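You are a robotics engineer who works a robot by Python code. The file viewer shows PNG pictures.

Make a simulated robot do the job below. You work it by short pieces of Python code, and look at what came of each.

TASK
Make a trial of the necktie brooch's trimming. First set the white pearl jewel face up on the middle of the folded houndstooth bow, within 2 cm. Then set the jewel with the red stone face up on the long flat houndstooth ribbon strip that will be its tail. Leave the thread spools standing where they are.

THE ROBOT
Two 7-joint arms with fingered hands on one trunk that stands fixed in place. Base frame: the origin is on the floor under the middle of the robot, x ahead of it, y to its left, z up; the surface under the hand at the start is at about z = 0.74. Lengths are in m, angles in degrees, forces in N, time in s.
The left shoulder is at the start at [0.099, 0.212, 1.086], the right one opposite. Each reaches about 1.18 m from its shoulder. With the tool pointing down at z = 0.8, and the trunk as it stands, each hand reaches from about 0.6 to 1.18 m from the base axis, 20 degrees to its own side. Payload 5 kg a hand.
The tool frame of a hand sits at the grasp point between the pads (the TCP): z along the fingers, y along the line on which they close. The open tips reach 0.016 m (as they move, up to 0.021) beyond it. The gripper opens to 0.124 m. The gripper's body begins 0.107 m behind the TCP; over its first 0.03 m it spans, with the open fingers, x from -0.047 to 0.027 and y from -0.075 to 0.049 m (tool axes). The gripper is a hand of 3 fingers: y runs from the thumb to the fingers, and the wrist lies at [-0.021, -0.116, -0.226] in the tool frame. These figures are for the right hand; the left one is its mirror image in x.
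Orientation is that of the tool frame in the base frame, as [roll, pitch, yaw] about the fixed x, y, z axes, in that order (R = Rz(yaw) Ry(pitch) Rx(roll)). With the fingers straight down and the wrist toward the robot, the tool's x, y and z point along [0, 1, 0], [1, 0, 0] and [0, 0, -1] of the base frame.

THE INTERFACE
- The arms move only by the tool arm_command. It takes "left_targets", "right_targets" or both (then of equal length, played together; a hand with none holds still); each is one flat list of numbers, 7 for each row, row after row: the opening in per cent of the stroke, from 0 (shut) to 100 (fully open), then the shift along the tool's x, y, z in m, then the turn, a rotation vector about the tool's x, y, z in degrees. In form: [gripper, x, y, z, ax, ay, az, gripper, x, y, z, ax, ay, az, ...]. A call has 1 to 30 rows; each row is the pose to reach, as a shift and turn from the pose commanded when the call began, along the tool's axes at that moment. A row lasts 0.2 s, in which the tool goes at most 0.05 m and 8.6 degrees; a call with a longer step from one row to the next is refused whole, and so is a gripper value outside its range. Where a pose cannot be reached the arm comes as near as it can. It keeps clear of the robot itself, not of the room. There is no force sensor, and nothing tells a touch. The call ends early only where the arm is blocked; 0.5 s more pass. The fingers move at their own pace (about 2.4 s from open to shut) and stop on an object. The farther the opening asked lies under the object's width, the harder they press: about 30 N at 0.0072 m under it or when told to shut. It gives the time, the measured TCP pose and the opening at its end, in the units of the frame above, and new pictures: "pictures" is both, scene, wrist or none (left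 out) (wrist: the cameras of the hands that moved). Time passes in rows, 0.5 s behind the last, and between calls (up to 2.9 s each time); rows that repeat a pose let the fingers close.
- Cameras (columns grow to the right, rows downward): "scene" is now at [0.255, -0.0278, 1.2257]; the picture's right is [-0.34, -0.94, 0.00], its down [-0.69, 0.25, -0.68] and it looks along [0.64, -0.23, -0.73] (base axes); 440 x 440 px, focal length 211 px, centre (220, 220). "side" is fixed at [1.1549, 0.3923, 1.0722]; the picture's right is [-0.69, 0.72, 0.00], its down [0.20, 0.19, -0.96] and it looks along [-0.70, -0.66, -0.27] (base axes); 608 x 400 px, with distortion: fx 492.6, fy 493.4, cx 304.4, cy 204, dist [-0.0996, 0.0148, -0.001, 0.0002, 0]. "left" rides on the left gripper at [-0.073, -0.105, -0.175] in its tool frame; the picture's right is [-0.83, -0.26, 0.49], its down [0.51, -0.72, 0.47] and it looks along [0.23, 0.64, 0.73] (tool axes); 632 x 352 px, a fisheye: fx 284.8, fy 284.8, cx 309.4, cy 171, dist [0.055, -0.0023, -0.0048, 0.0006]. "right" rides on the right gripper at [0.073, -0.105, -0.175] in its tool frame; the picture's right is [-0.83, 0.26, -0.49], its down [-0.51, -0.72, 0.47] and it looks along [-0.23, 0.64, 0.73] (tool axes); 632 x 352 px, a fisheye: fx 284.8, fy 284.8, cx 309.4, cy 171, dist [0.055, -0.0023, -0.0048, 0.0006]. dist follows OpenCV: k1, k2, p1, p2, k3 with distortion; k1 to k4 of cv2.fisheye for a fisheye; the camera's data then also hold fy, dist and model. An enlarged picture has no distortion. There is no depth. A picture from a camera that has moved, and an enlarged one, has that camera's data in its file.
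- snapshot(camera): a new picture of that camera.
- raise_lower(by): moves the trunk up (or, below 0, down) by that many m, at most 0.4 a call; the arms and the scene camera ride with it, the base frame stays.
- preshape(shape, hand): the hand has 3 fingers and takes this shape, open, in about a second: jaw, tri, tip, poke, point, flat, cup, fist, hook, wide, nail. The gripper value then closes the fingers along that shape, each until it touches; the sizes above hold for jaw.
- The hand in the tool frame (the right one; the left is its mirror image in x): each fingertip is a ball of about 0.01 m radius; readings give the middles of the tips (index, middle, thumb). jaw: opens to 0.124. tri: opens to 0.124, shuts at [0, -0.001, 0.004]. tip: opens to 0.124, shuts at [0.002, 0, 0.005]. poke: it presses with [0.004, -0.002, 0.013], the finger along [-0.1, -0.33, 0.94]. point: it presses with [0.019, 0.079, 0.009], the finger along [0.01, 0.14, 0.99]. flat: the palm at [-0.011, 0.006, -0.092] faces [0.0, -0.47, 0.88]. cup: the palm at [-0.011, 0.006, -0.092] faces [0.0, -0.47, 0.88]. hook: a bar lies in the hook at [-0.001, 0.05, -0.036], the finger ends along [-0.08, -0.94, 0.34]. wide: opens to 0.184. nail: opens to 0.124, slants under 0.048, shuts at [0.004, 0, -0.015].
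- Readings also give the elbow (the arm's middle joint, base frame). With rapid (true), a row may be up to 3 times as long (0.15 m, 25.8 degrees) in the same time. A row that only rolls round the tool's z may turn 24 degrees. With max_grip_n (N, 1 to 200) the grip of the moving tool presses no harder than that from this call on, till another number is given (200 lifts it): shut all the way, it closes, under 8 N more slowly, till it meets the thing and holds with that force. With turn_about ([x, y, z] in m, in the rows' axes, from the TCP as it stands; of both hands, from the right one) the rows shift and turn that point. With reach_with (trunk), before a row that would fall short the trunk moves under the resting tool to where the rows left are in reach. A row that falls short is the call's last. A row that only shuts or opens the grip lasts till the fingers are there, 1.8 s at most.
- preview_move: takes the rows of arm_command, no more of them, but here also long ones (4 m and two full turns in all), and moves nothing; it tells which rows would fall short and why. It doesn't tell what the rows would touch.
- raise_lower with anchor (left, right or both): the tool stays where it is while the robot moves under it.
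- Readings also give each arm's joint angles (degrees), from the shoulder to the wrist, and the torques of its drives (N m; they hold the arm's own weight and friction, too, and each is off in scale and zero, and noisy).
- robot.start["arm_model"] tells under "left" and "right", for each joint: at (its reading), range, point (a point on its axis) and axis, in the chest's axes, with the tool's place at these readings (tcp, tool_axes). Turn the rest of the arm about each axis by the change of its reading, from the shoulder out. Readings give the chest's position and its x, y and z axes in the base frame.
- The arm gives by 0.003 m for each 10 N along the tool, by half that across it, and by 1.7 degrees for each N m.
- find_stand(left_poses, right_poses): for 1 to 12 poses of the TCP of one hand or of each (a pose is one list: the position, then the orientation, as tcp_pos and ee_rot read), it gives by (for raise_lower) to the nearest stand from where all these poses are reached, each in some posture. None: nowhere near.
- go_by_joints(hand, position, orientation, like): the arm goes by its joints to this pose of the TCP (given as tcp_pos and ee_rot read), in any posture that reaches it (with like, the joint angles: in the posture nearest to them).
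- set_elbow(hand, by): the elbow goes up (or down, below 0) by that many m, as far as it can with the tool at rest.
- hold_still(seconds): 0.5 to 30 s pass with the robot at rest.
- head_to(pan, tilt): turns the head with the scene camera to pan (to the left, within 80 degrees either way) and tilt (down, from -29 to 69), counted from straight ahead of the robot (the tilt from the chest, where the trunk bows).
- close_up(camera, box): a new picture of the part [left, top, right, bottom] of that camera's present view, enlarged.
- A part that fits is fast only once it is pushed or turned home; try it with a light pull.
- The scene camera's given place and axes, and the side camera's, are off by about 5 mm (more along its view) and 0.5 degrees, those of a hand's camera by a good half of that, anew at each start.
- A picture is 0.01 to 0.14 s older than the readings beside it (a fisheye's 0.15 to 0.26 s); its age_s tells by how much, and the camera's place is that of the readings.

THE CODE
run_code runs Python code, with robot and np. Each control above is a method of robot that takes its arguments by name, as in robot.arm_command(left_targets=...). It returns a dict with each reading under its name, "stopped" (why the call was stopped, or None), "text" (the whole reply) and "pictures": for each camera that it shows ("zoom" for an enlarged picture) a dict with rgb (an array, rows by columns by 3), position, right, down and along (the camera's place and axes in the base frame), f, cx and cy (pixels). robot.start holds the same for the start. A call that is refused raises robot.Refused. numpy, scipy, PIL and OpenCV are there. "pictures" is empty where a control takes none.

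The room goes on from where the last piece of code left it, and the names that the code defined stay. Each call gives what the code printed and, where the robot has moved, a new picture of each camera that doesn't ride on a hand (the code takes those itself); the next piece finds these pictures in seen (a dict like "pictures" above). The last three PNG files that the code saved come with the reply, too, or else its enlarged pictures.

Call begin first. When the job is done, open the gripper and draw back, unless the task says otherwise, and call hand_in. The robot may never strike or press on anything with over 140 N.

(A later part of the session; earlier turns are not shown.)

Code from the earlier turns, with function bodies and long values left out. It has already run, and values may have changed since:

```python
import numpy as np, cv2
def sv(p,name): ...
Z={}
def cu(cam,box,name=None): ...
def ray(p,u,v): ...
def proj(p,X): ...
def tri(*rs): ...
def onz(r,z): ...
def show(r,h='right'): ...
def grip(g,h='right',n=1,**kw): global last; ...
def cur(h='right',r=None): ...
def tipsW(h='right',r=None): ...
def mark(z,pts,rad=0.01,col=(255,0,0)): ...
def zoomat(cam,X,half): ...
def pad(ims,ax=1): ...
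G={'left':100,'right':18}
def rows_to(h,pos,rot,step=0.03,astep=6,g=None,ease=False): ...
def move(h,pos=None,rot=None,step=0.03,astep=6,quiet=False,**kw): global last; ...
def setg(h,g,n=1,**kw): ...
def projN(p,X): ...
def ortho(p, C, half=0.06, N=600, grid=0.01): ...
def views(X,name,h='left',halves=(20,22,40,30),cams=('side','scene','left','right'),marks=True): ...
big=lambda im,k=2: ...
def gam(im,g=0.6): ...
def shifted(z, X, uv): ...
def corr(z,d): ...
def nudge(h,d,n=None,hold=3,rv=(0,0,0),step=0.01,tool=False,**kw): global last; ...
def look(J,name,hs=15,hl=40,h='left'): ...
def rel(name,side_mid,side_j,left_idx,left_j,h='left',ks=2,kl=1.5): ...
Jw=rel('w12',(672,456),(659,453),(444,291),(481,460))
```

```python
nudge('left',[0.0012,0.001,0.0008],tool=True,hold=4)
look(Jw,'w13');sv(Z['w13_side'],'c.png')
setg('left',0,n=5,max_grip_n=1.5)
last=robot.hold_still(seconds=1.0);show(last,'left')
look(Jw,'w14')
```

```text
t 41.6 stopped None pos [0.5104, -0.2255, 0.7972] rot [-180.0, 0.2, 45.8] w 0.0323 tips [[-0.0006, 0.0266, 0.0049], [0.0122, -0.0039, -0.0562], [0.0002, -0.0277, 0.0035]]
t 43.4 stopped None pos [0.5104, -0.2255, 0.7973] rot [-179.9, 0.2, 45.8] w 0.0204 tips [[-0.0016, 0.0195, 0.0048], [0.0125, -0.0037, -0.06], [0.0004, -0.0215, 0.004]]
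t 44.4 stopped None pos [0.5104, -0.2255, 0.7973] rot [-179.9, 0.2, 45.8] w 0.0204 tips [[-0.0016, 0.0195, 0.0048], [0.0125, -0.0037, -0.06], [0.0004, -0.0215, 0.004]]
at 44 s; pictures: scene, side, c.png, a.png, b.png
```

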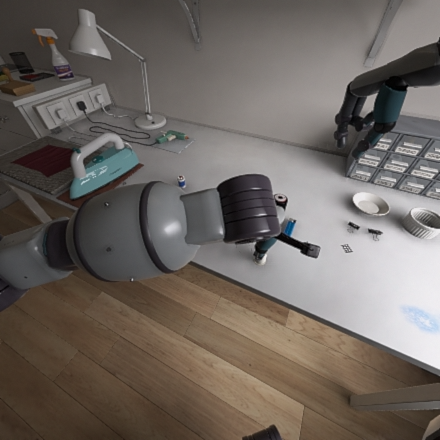

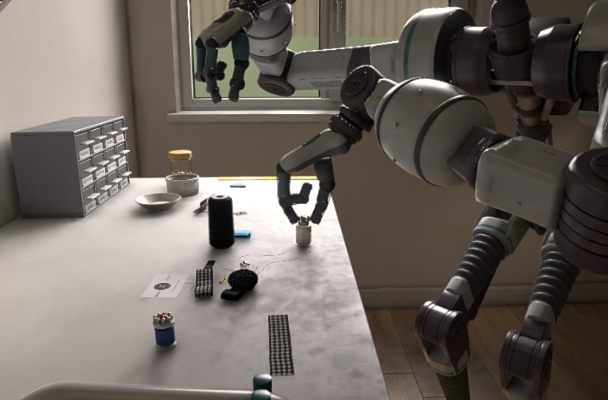

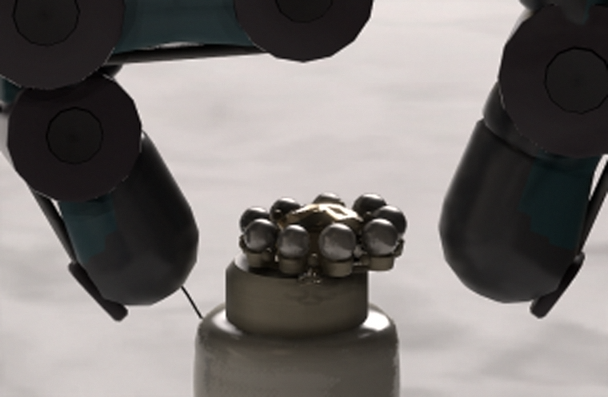

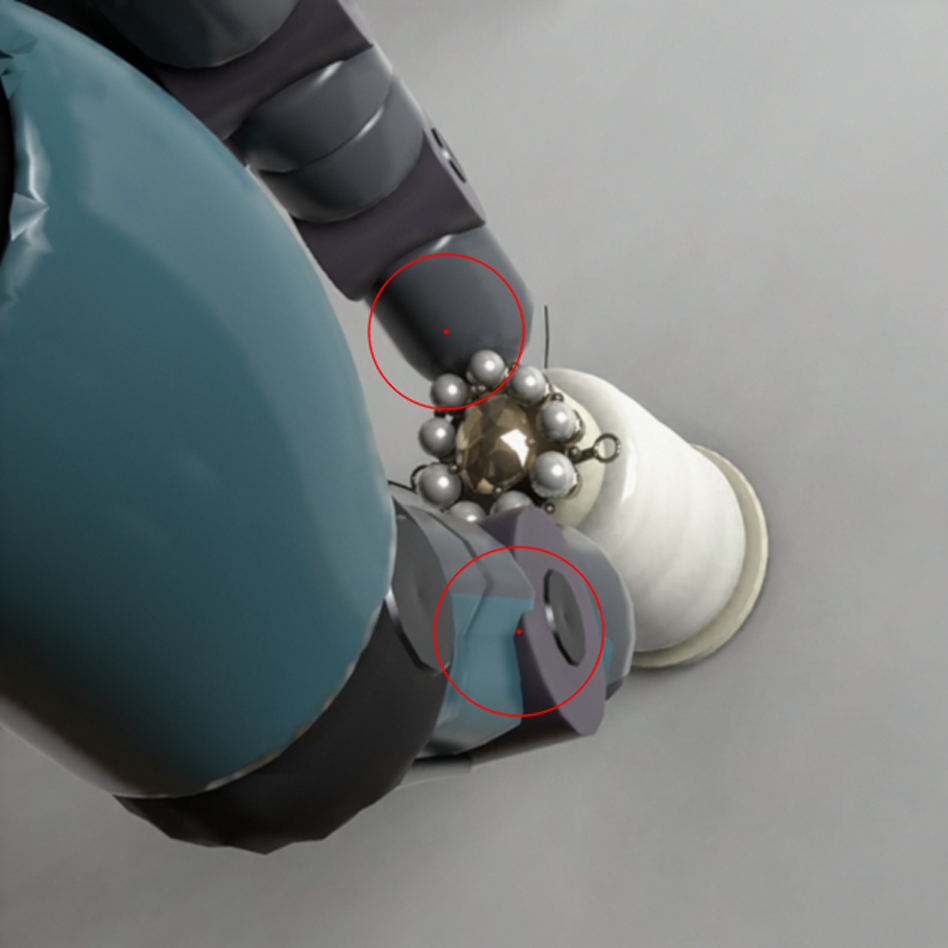

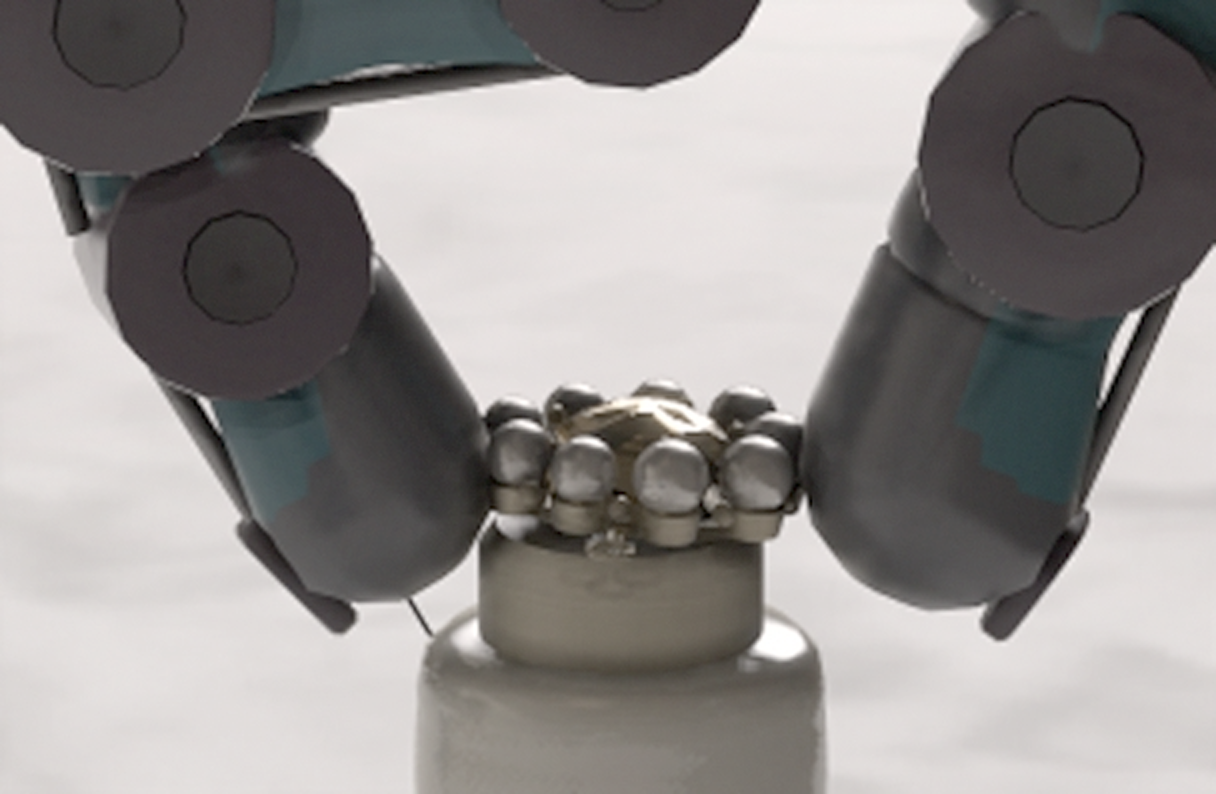

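```python
ims=[]
last=robot.hold_still(seconds=1.0);ims.append(gam(zoomat('side',Jw+[0,0,0.002],15)['rgb']))
nudge('left',[0,0,0.002],step=0.001,hold=2);ims.append(gam(zoomat('side',Jw+[0,0,0.002],15)['rgb']))
if abs(last['left_fingertips'][0][1]-last['left_fingertips'][2][1]-0.041)<0.0015:
    last=robot.hold_still(seconds=1.5);show(last,'left');ims.append(gam(zoomat('side',Jw+[0,0,0.002],15)['rgb']))
sv(pad(ims),'c.png')
look(Jw,'w15')
```

```text
t 46.3 stopped None pos [0.5096, -0.2251, 0.7984] rot [-180.0, 0.2, 45.8] w 0.0208 tips [[-0.0018, 0.0203, 0.0064], [0.0125, -0.0037, -0.06], [0.0001, -0.0217, 0.0026]]
t 47.8 stopped None pos [0.5096, -0.2251, 0.7984] rot [-180.0, 0.2, 45.8] w 0.0208 tips [[-0.0018, 0.0203, 0.0064], [0.0125, -0.0037, -0.06], [0.0001, -0.0217, 0.0026]]
at 48 s; pictures: scene, side, c.png, a.png, b.png
```

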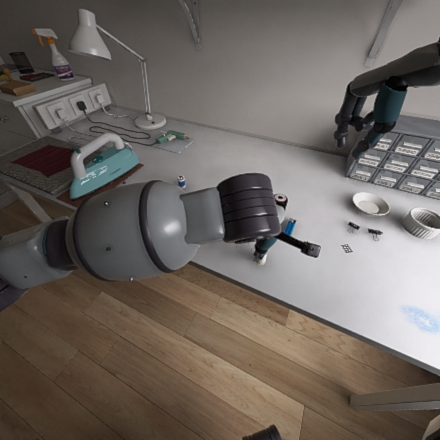

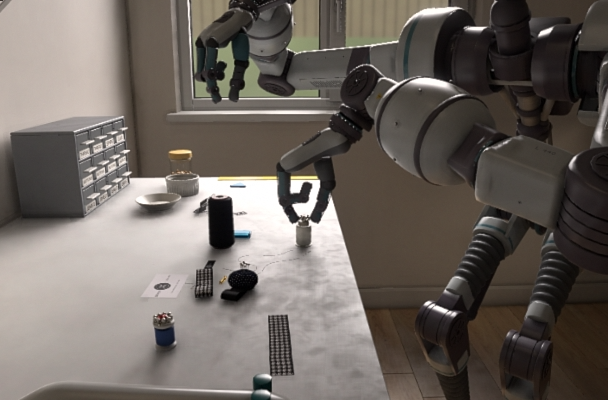

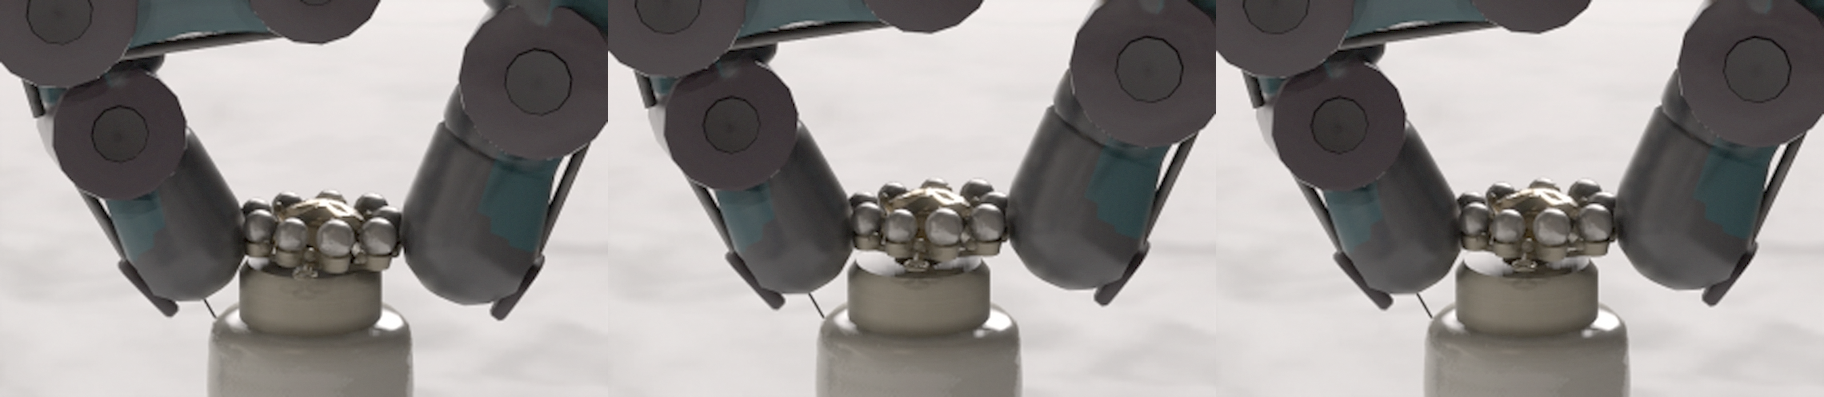

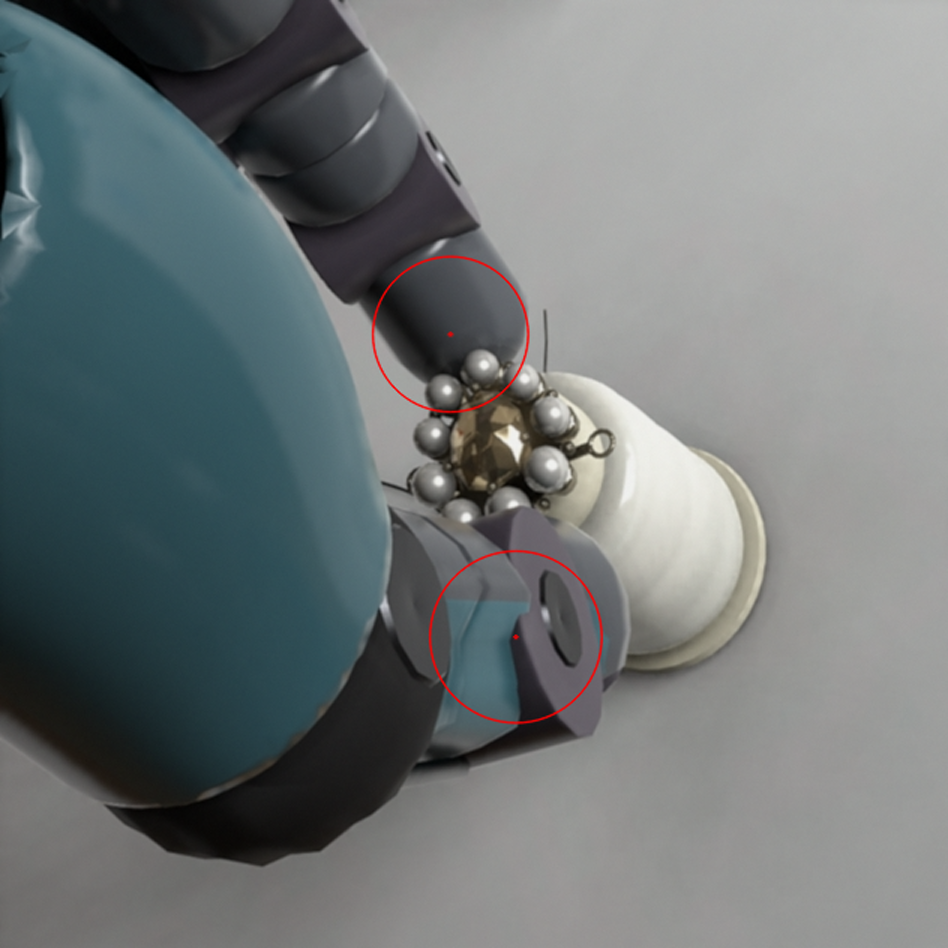

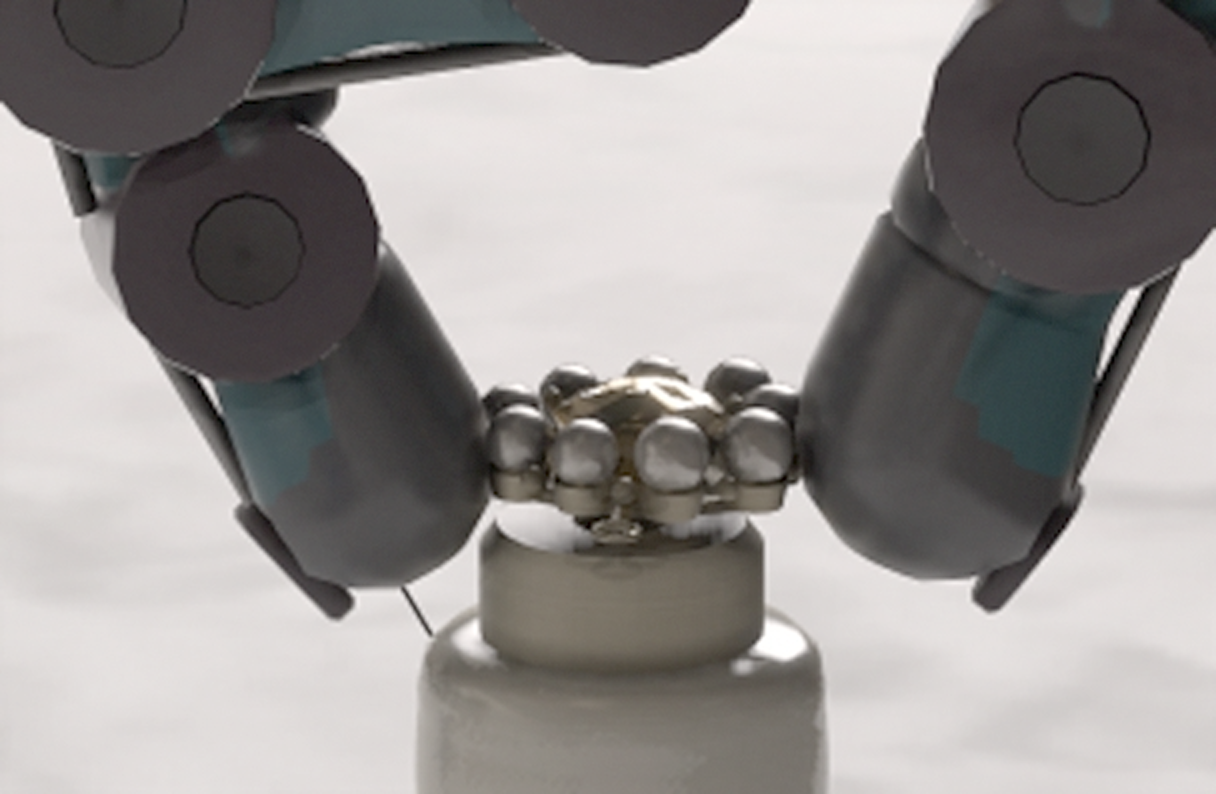

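```python
nudge('left',[0,0,0.008],step=0.002,hold=0)
nudge('left',[0,0,0.026],step=0.005,hold=2)
p,R=cur('left');look(p+[0,0,-0.008],'w16',hs=22)
# bow geometry from the side
z=zoomat('side',[0.756,-0.213,0.748],26);Z['bow_side']=z;sv(big(gam(z['rgb'])),'c.png')
```

```text
t 48.9 stopped None pos [0.5107, -0.2246, 0.8064] rot [-180.0, 0.2, 45.8] w 0.0203 tips [[-0.0024, 0.0194, 0.0044], [0.0125, -0.0037, -0.06], [0.0001, -0.0217, 0.0026]]
t 50.6 stopped None pos [0.5104, -0.2247, 0.8326] rot [-180.0, 0.2, 45.8] w 0.0194 tips [[-0.0024, 0.0194, 0.0044], [0.0125, -0.0037, -0.06], [0.0011, -0.0204, 0.0042]]
at 51 s; pictures: scene, side, a.png, b.png, c.png
```

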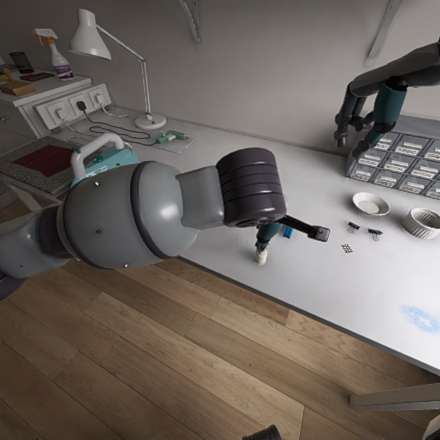

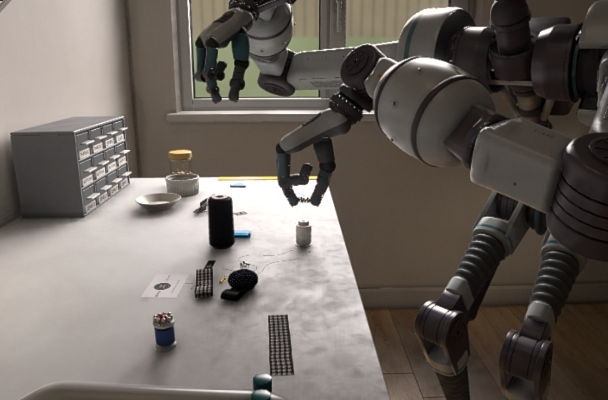

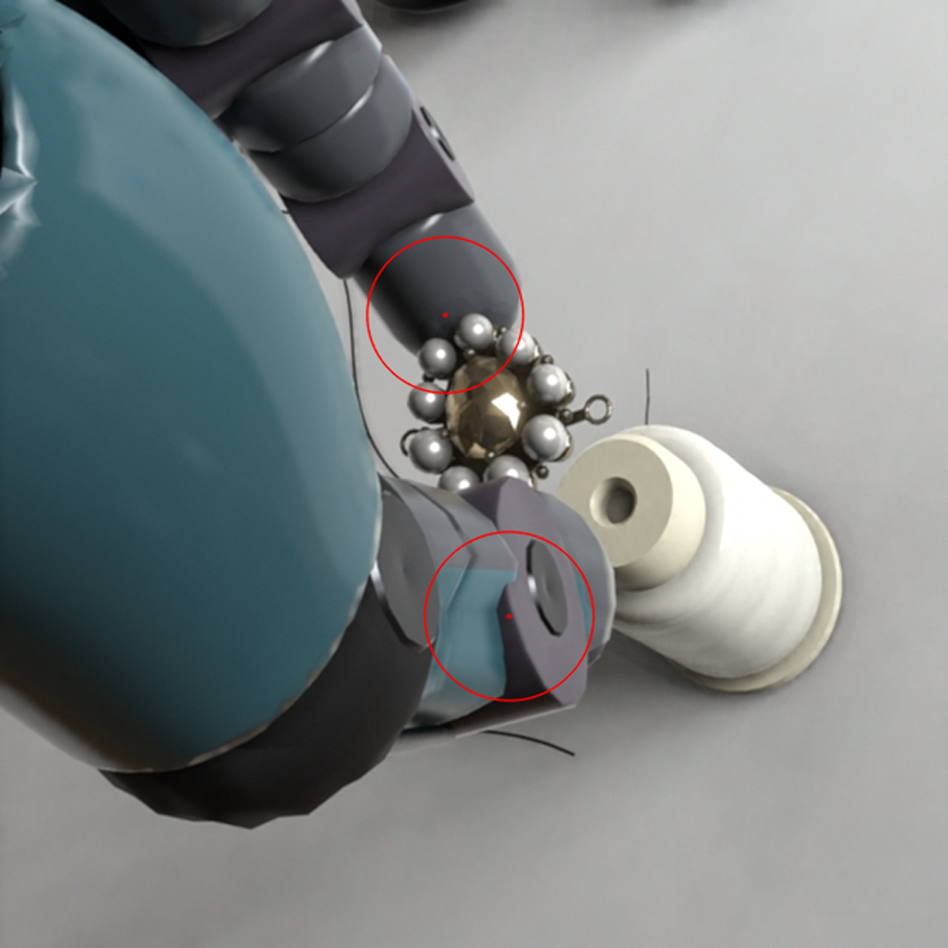

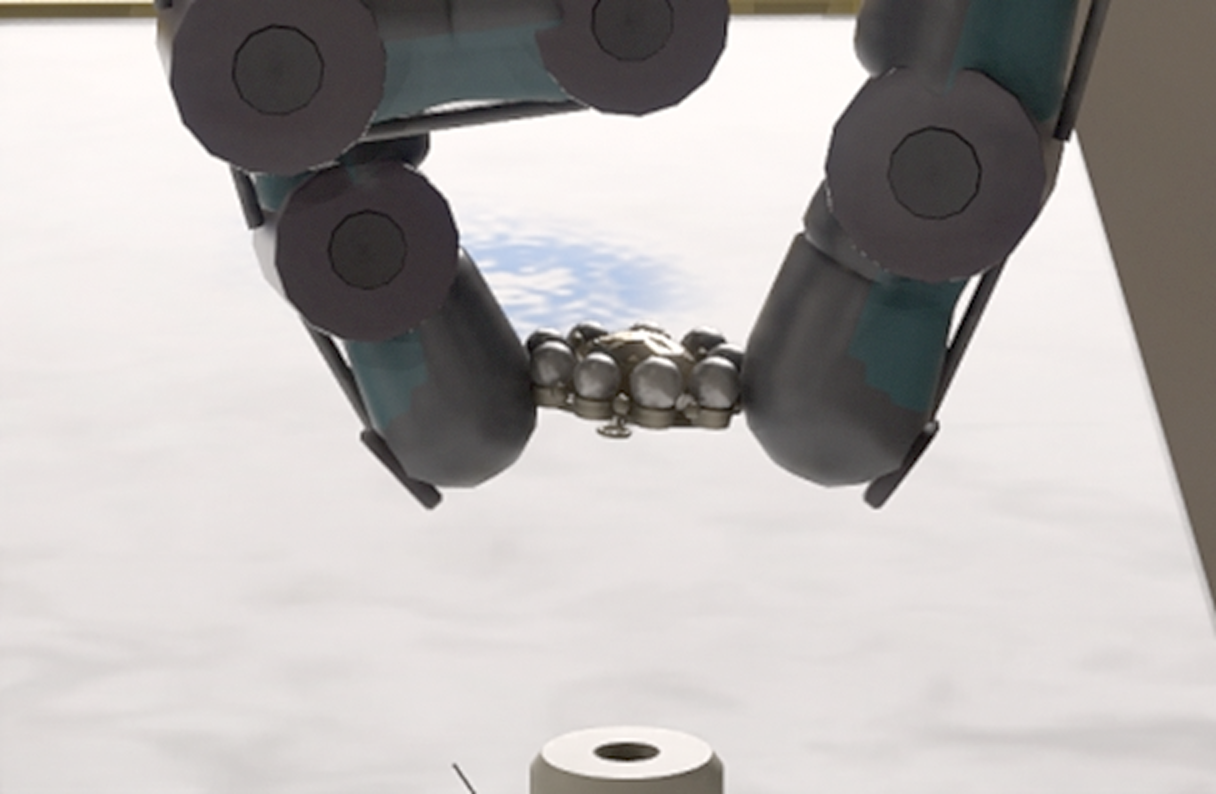

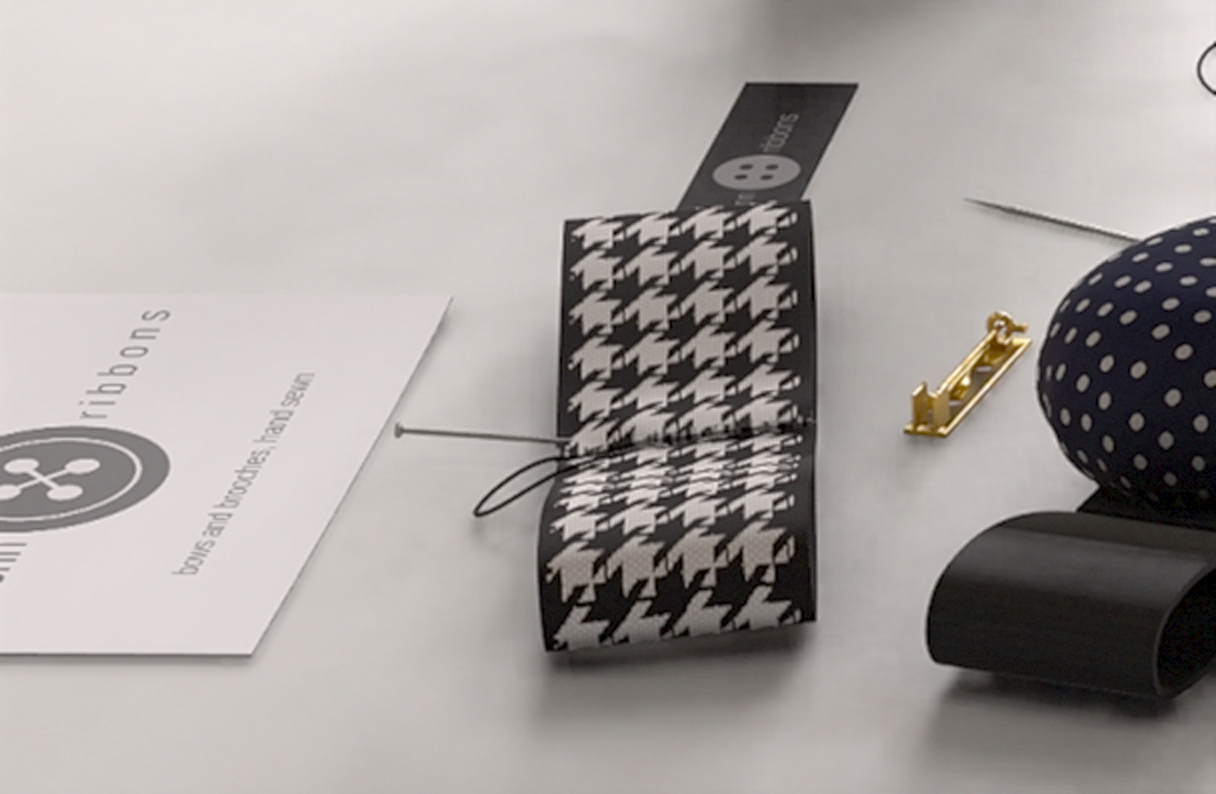

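```python
def glide(h,d,n,rv=(0,0,0),hold=0,**kw):
    global last
    p,R=cur(h);dt=R.inv().apply(np.array(d,float));rows=[]
    for i in list(range(1,n+1))+[n]*hold:
        s=0.5-0.5*np.cos(np.pi*i/n)
        rows+=[float(G[h])]+[float(x) for x in dt*s]+[float(x)*s for x in rv]
    last=robot.arm_command(**{h+'_targets':rows},**kw);show(last,h);return last
p,R=cur('left')
glide('left',[0.7575-p[0],-0.213-p[1],0.825-p[2]],26,hold=4)
Z['b1_left']=zoomat('left',[0.75,-0.205,0.76],55)
Z['b1_side']=zoomat('side',[0.75,-0.205,0.785],45)
sv(big(Z['b1_left']['rgb'],1.5),'a.png');sv(big(gam(Z['b1_side']['rgb'])),'b.png')
```

```text
t 56.7 stopped None pos [0.7587, -0.2137, 0.8234] rot [-180.0, 0.2, 45.8] w 0.0208 tips [[-0.0024, 0.0194, 0.0044], [0.0125, -0.0037, -0.06], [-0.0005, -0.0206, 0.0035]]
at 57 s; pictures: scene, side, a.png, b.png
```

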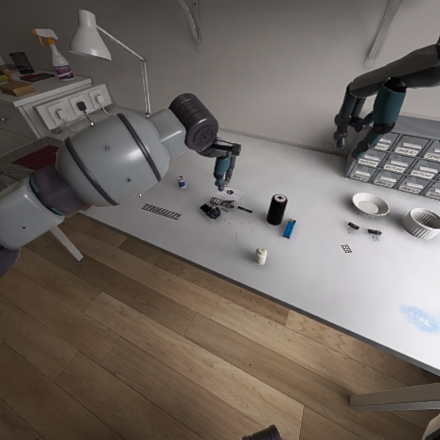

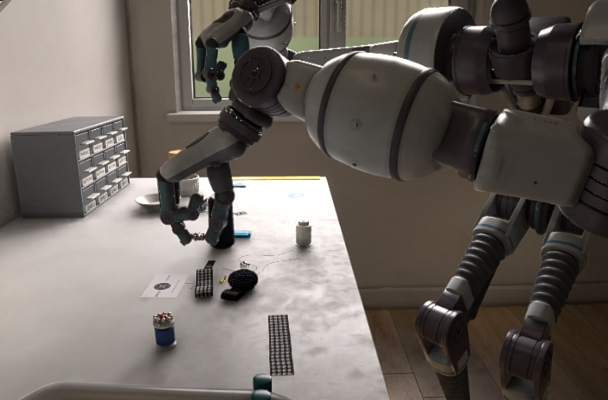

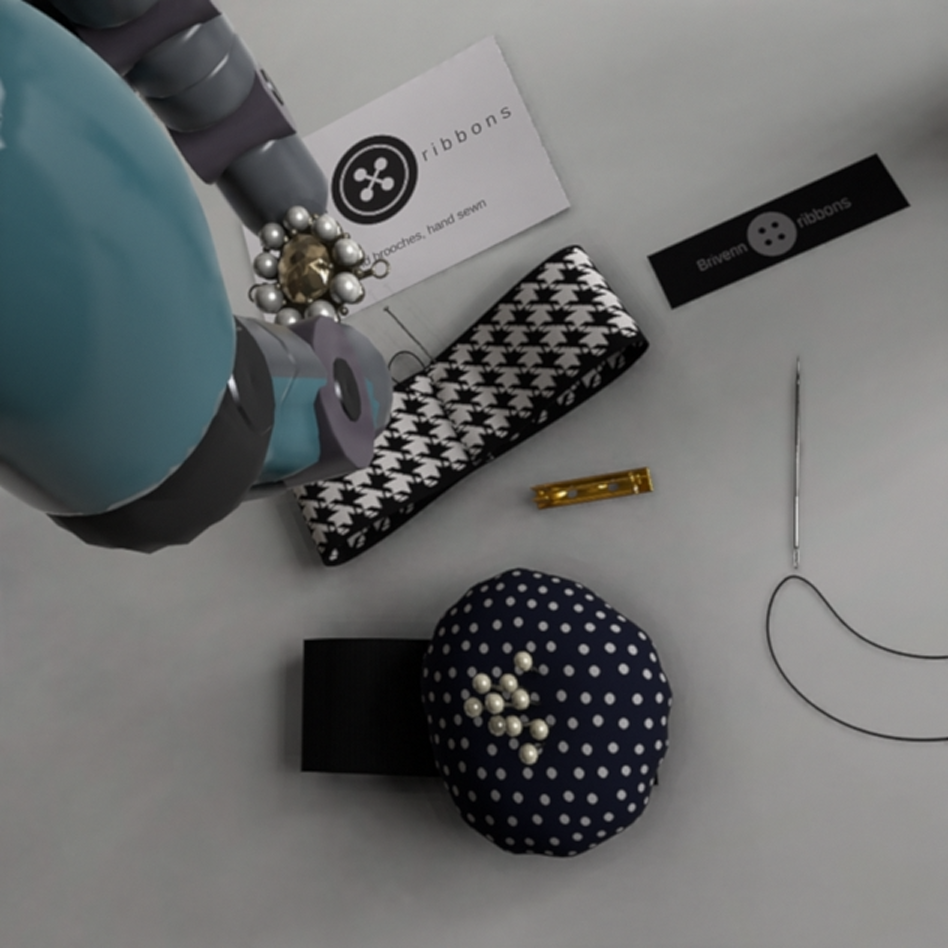

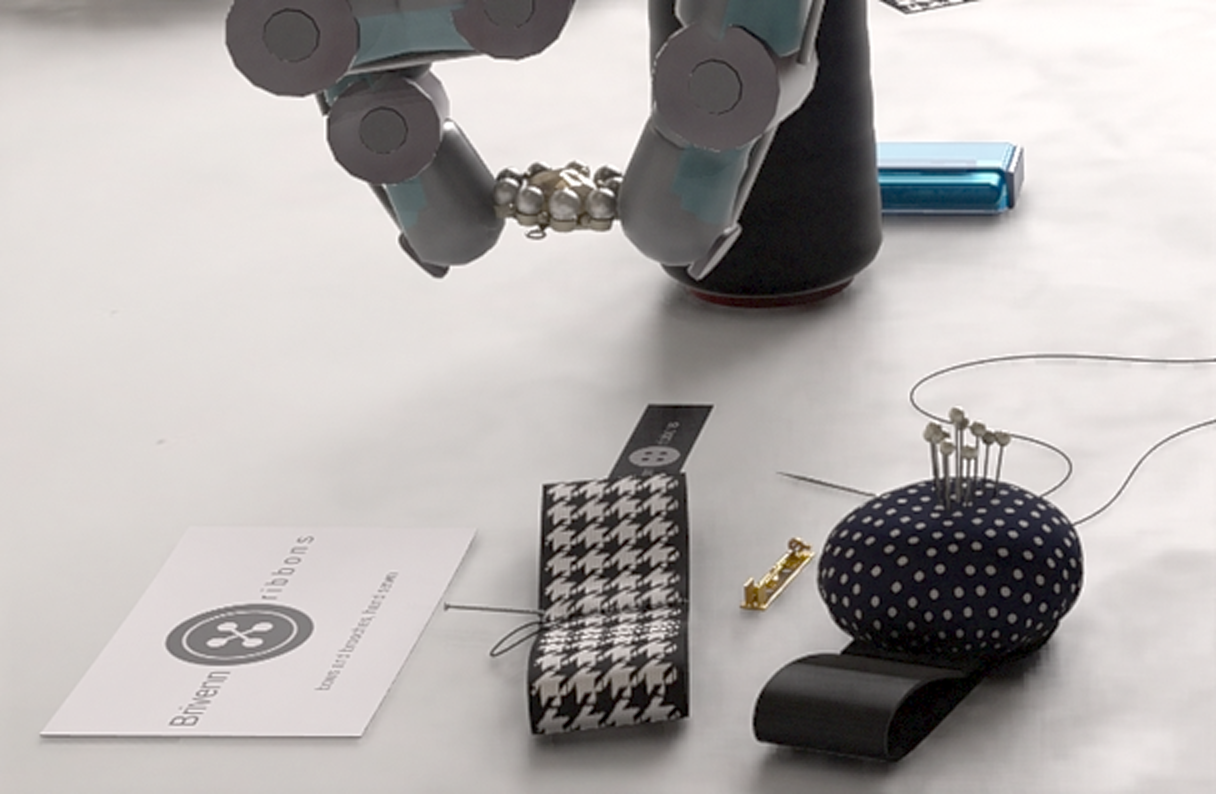

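```python
p,R=cur('left');T=tipsW('left')[[0,2]]
qs,ds=shifted(Z['b1_side'],T.mean(0),np.array((563.5,210))/2);ql=Z['b1_left'];print(ds,T.mean(0))
F={'card':((569,206),(476,529)),'lab1':((877,154),(648,405)),'lab2':((910,205),(714,405)),'pinhead':((386,309),(447,607)),
'waistA':((428,368),(540,622)),'waistB':((478,462),(688,606)),'gold':((537,499),(753,607)),'needle':((798,356),(778,473)),'jewel':((306,270),(556,192)),'ph':((523,661),(933,432)),
'farloopA':((572,247),(543,486)),'farloopB':((640,335),(684,475))}
W={}
for k,(l,s) in F.items():
    X,e=tri(ray(ql,*(np.array(l)/1.5)),ray(qs,*(np.array(s)/2)));W[k]=X;print(k,X,e)
Bc=(W['waistA']+W['waistB'])/2;print('bow',Bc,'jewel->bow',Bc-W['jewel'])
sv(ortho(ql,[Bc[0],Bc[1],Bc[2]],0.07,840),'a.png')
```

```text
[0.0055 0.0008] [ 0.7572 -0.2143  0.8195]
card [ 0.7497 -0.2645  0.7418] [0.0014, 0.0014]
lab1 [ 0.6896 -0.294   0.7407] [0.0015, 0.0015]
lab2 [ 0.6806 -0.2843  0.7408] [0.0017, 0.0017]
pinhead [ 0.7806 -0.2259  0.7485] [0.0014, 0.0014]
waistA [ 0.7672 -0.2173  0.7437] [0.0013, 0.0013]
waistB [ 0.7465 -0.2021  0.7447] [0.0018, 0.0018]
gold [ 0.7333 -0.2005  0.7404] [0.0015, 0.0015]
needle [ 0.6925 -0.2472  0.7404] [0.0017, 0.0017]
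jewel [ 0.7566 -0.2183  0.822 ] [0.0006, 0.0006]
ph [ 0.712  -0.1734  0.776 ] [0.0017, 0.0017]
farloopA [ 0.7415 -0.2531  0.7513] [0.0012, 0.0012]
farloopB [ 0.7203 -0.2388  0.7512] [0.0018, 0.0018]
bow [ 0.7568 -0.2097  0.7442] jewel->bow [ 0.0003  0.0087 -0.0778]
at 57 s; pictures: a.png
```

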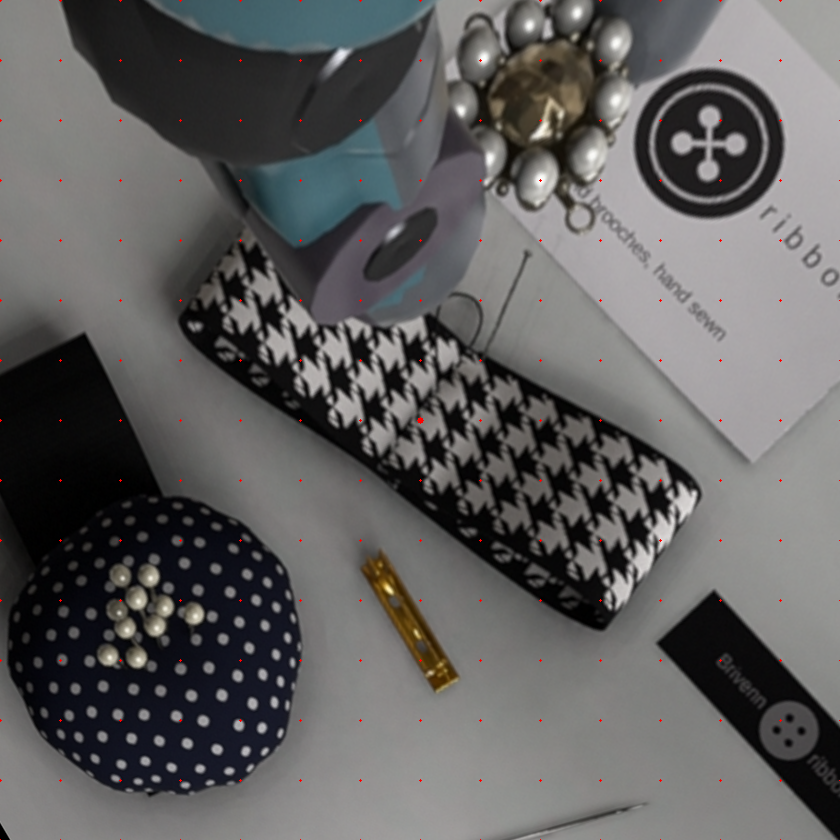

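```python
glide('left',[0.0003,0.0075,-0.048],12,hold=4)
Z['b2_left']=zoomat('left',[0.75,-0.205,0.755],55)
Z['b2_side']=zoomat('side',[0.748,-0.2,0.765],32)
sv(big(Z['b2_left']['rgb'],1.5),'a.png');sv(big(gam(Z['b2_side']['rgb'])),'b.png')
sv(pad([zoomat('scene',[0.755,-0.21,0.755],22)['rgb'],zoomat('right',[0.755,-0.21,0.755],28)['rgb']]),'c.png')
```

```text
t 60.0 stopped None pos [0.7584, -0.2058, 0.7761] rot [-180.0, 0.2, 45.8] w 0.0208 tips [[-0.0024, 0.0194, 0.0044], [0.0125, -0.0037, -0.06], [-0.0005, -0.0206, 0.0035]]
at 60 s; pictures: scene, side, a.png, b.png, c.png
```

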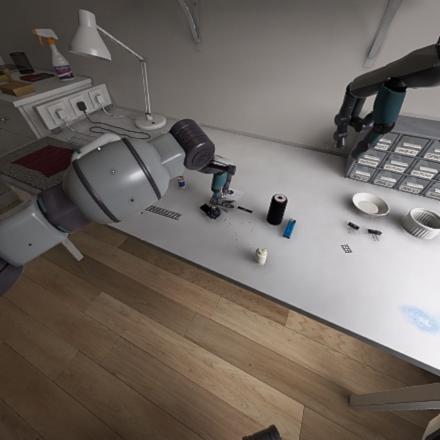

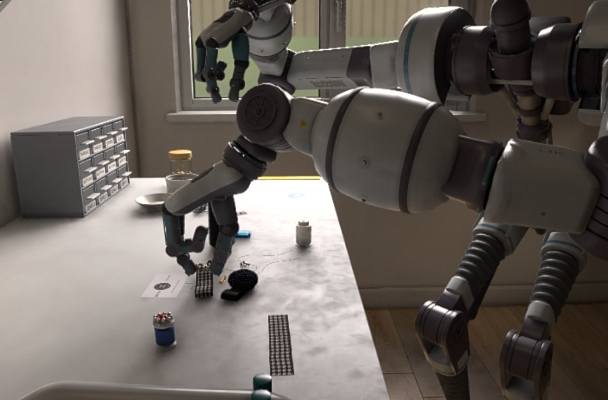

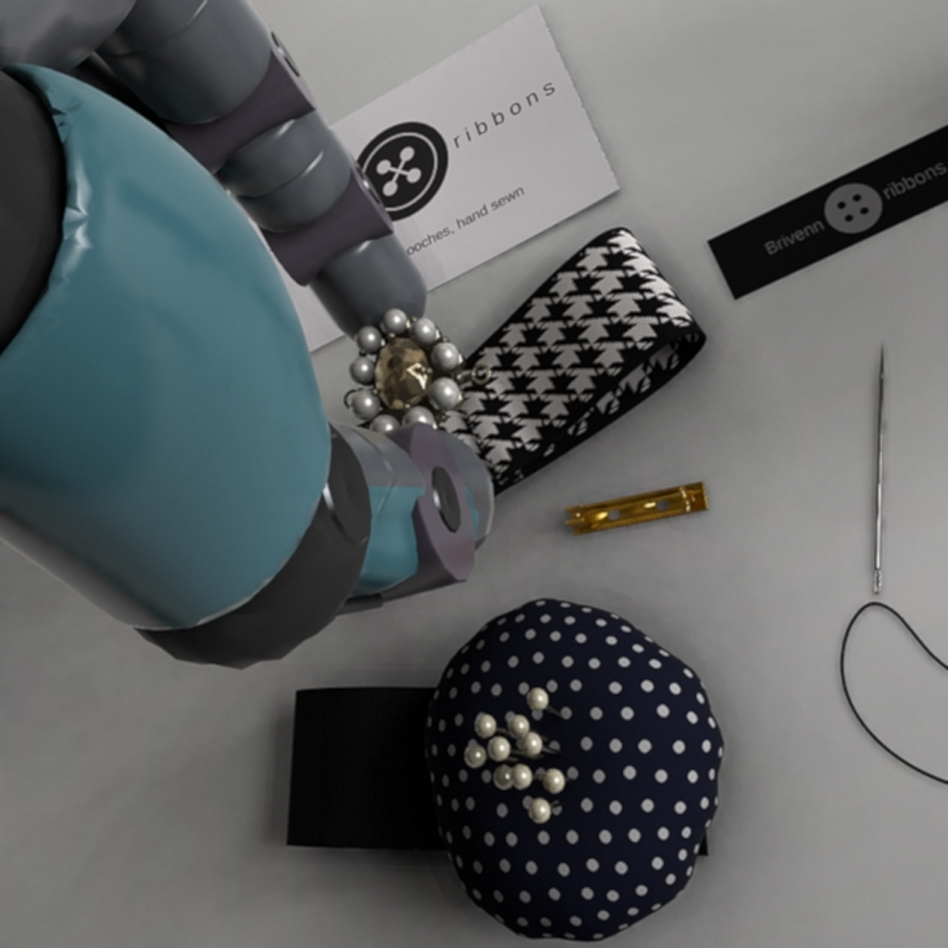

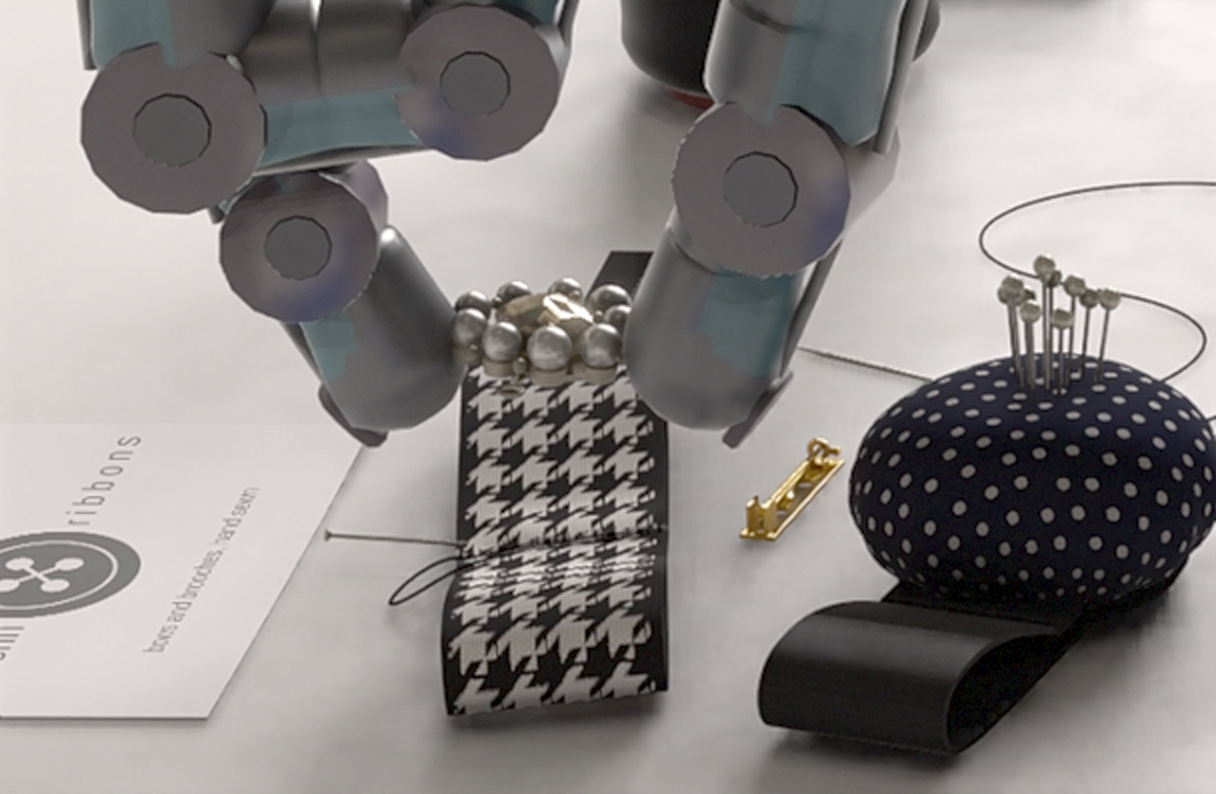

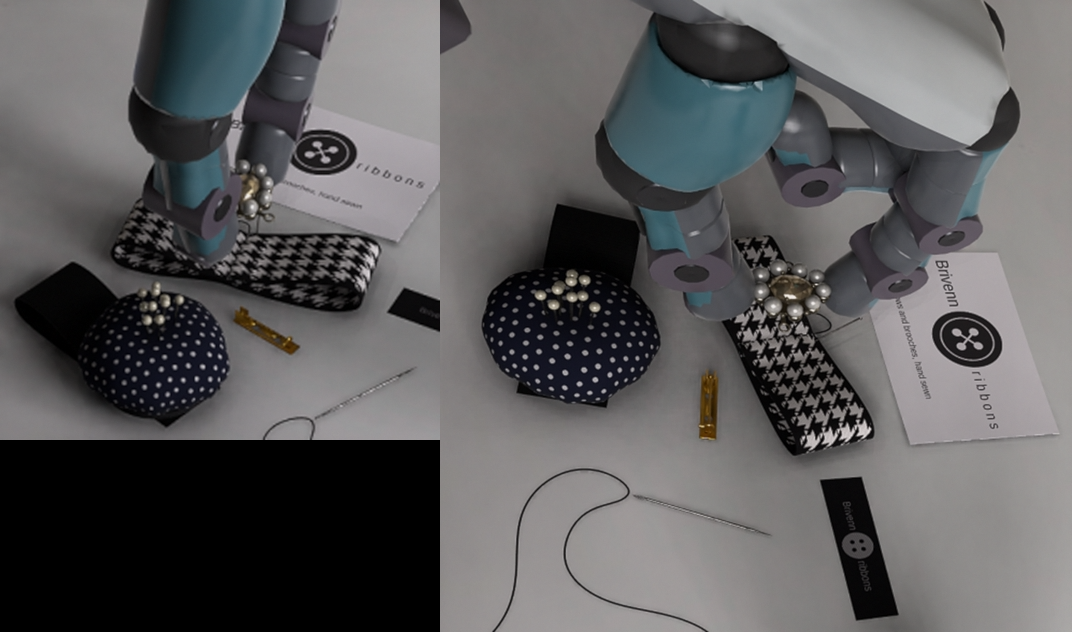

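```python
p,R=cur('left');T=tipsW('left')[[0,2]]
qs=corr(Z['b2_side'],ds);ql=Z['b2_left']
F2={'card':((619,189),(373,425)),'waistB':((503,470),(666,532)),'gold':((570,522),(758,537)),'needle':((882,343),(799,349)),'jewel':((405,374),(540,320))}
W2={}
for k,(l,s) in F2.items():
    X,e=tri(ray(ql,*(np.array(l)/1.5)),ray(qs,*(np.array(s)/2)));W2[k]=X;print(k,X,e,X-W[k])
off=np.mean([W2[k]-W[k] for k in ['card','gold','needle']],0)
print('jewel->bow',Bc+off-W2['jewel'],'tool',R.inv().apply(Bc+off-W2['jewel']))
```

```text
card [ 0.7477 -0.265   0.7408] [0.0004, 0.0004] [-0.002  -0.0005 -0.001 ]
waistB [ 0.7451 -0.2038  0.7441] [0.0016, 0.0016] [-0.0014 -0.0017 -0.0006]
gold [ 0.732  -0.2008  0.7395] [0.0007, 0.0007] [-0.0013 -0.0004 -0.0009]
needle [ 0.6904 -0.2479  0.7393] [0.0012, 0.0012] [-0.0021 -0.0006 -0.001 ]
jewel [ 0.7551 -0.2113  0.7736] [0.0002, 0.0002] [-0.0014  0.0071 -0.0483]
jewel->bow [-0.0001  0.0011 -0.0304] tool [ 0.0008 -0.0008  0.0304]
at 60 s; pictures: none, as the robot has not moved
```

```python
glide('left',[0.0,0.0008,-0.015],8,hold=4)
def look2(X,name,hs=24,hl=50):
    Z[name+'_left']=zoomat('left',X,hl);Z[name+'_side']=zoomat('side',X,hs)
    sv(big(Z[name+'_left']['rgb'],1.5),'a.png');sv(big(gam(Z[name+'_side']['rgb'])),'b.png')
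    sv(big(pad([zoomat('scene',X,16)['rgb'],zoomat('right',X,22)['rgb']]),1.3),'c.png')
look2([0.753,-0.207,0.755],'b3')
```

```text
t 62.5 stopped None pos [0.7577, -0.2046, 0.761] rot [-180.0, 0.2, 45.8] w 0.0208 tips [[-0.0024, 0.0194, 0.0044], [0.0125, -0.0037, -0.06], [-0.0005, -0.0206, 0.0035]]
at 63 s; pictures: scene, side, a.png, b.png, c.png
```

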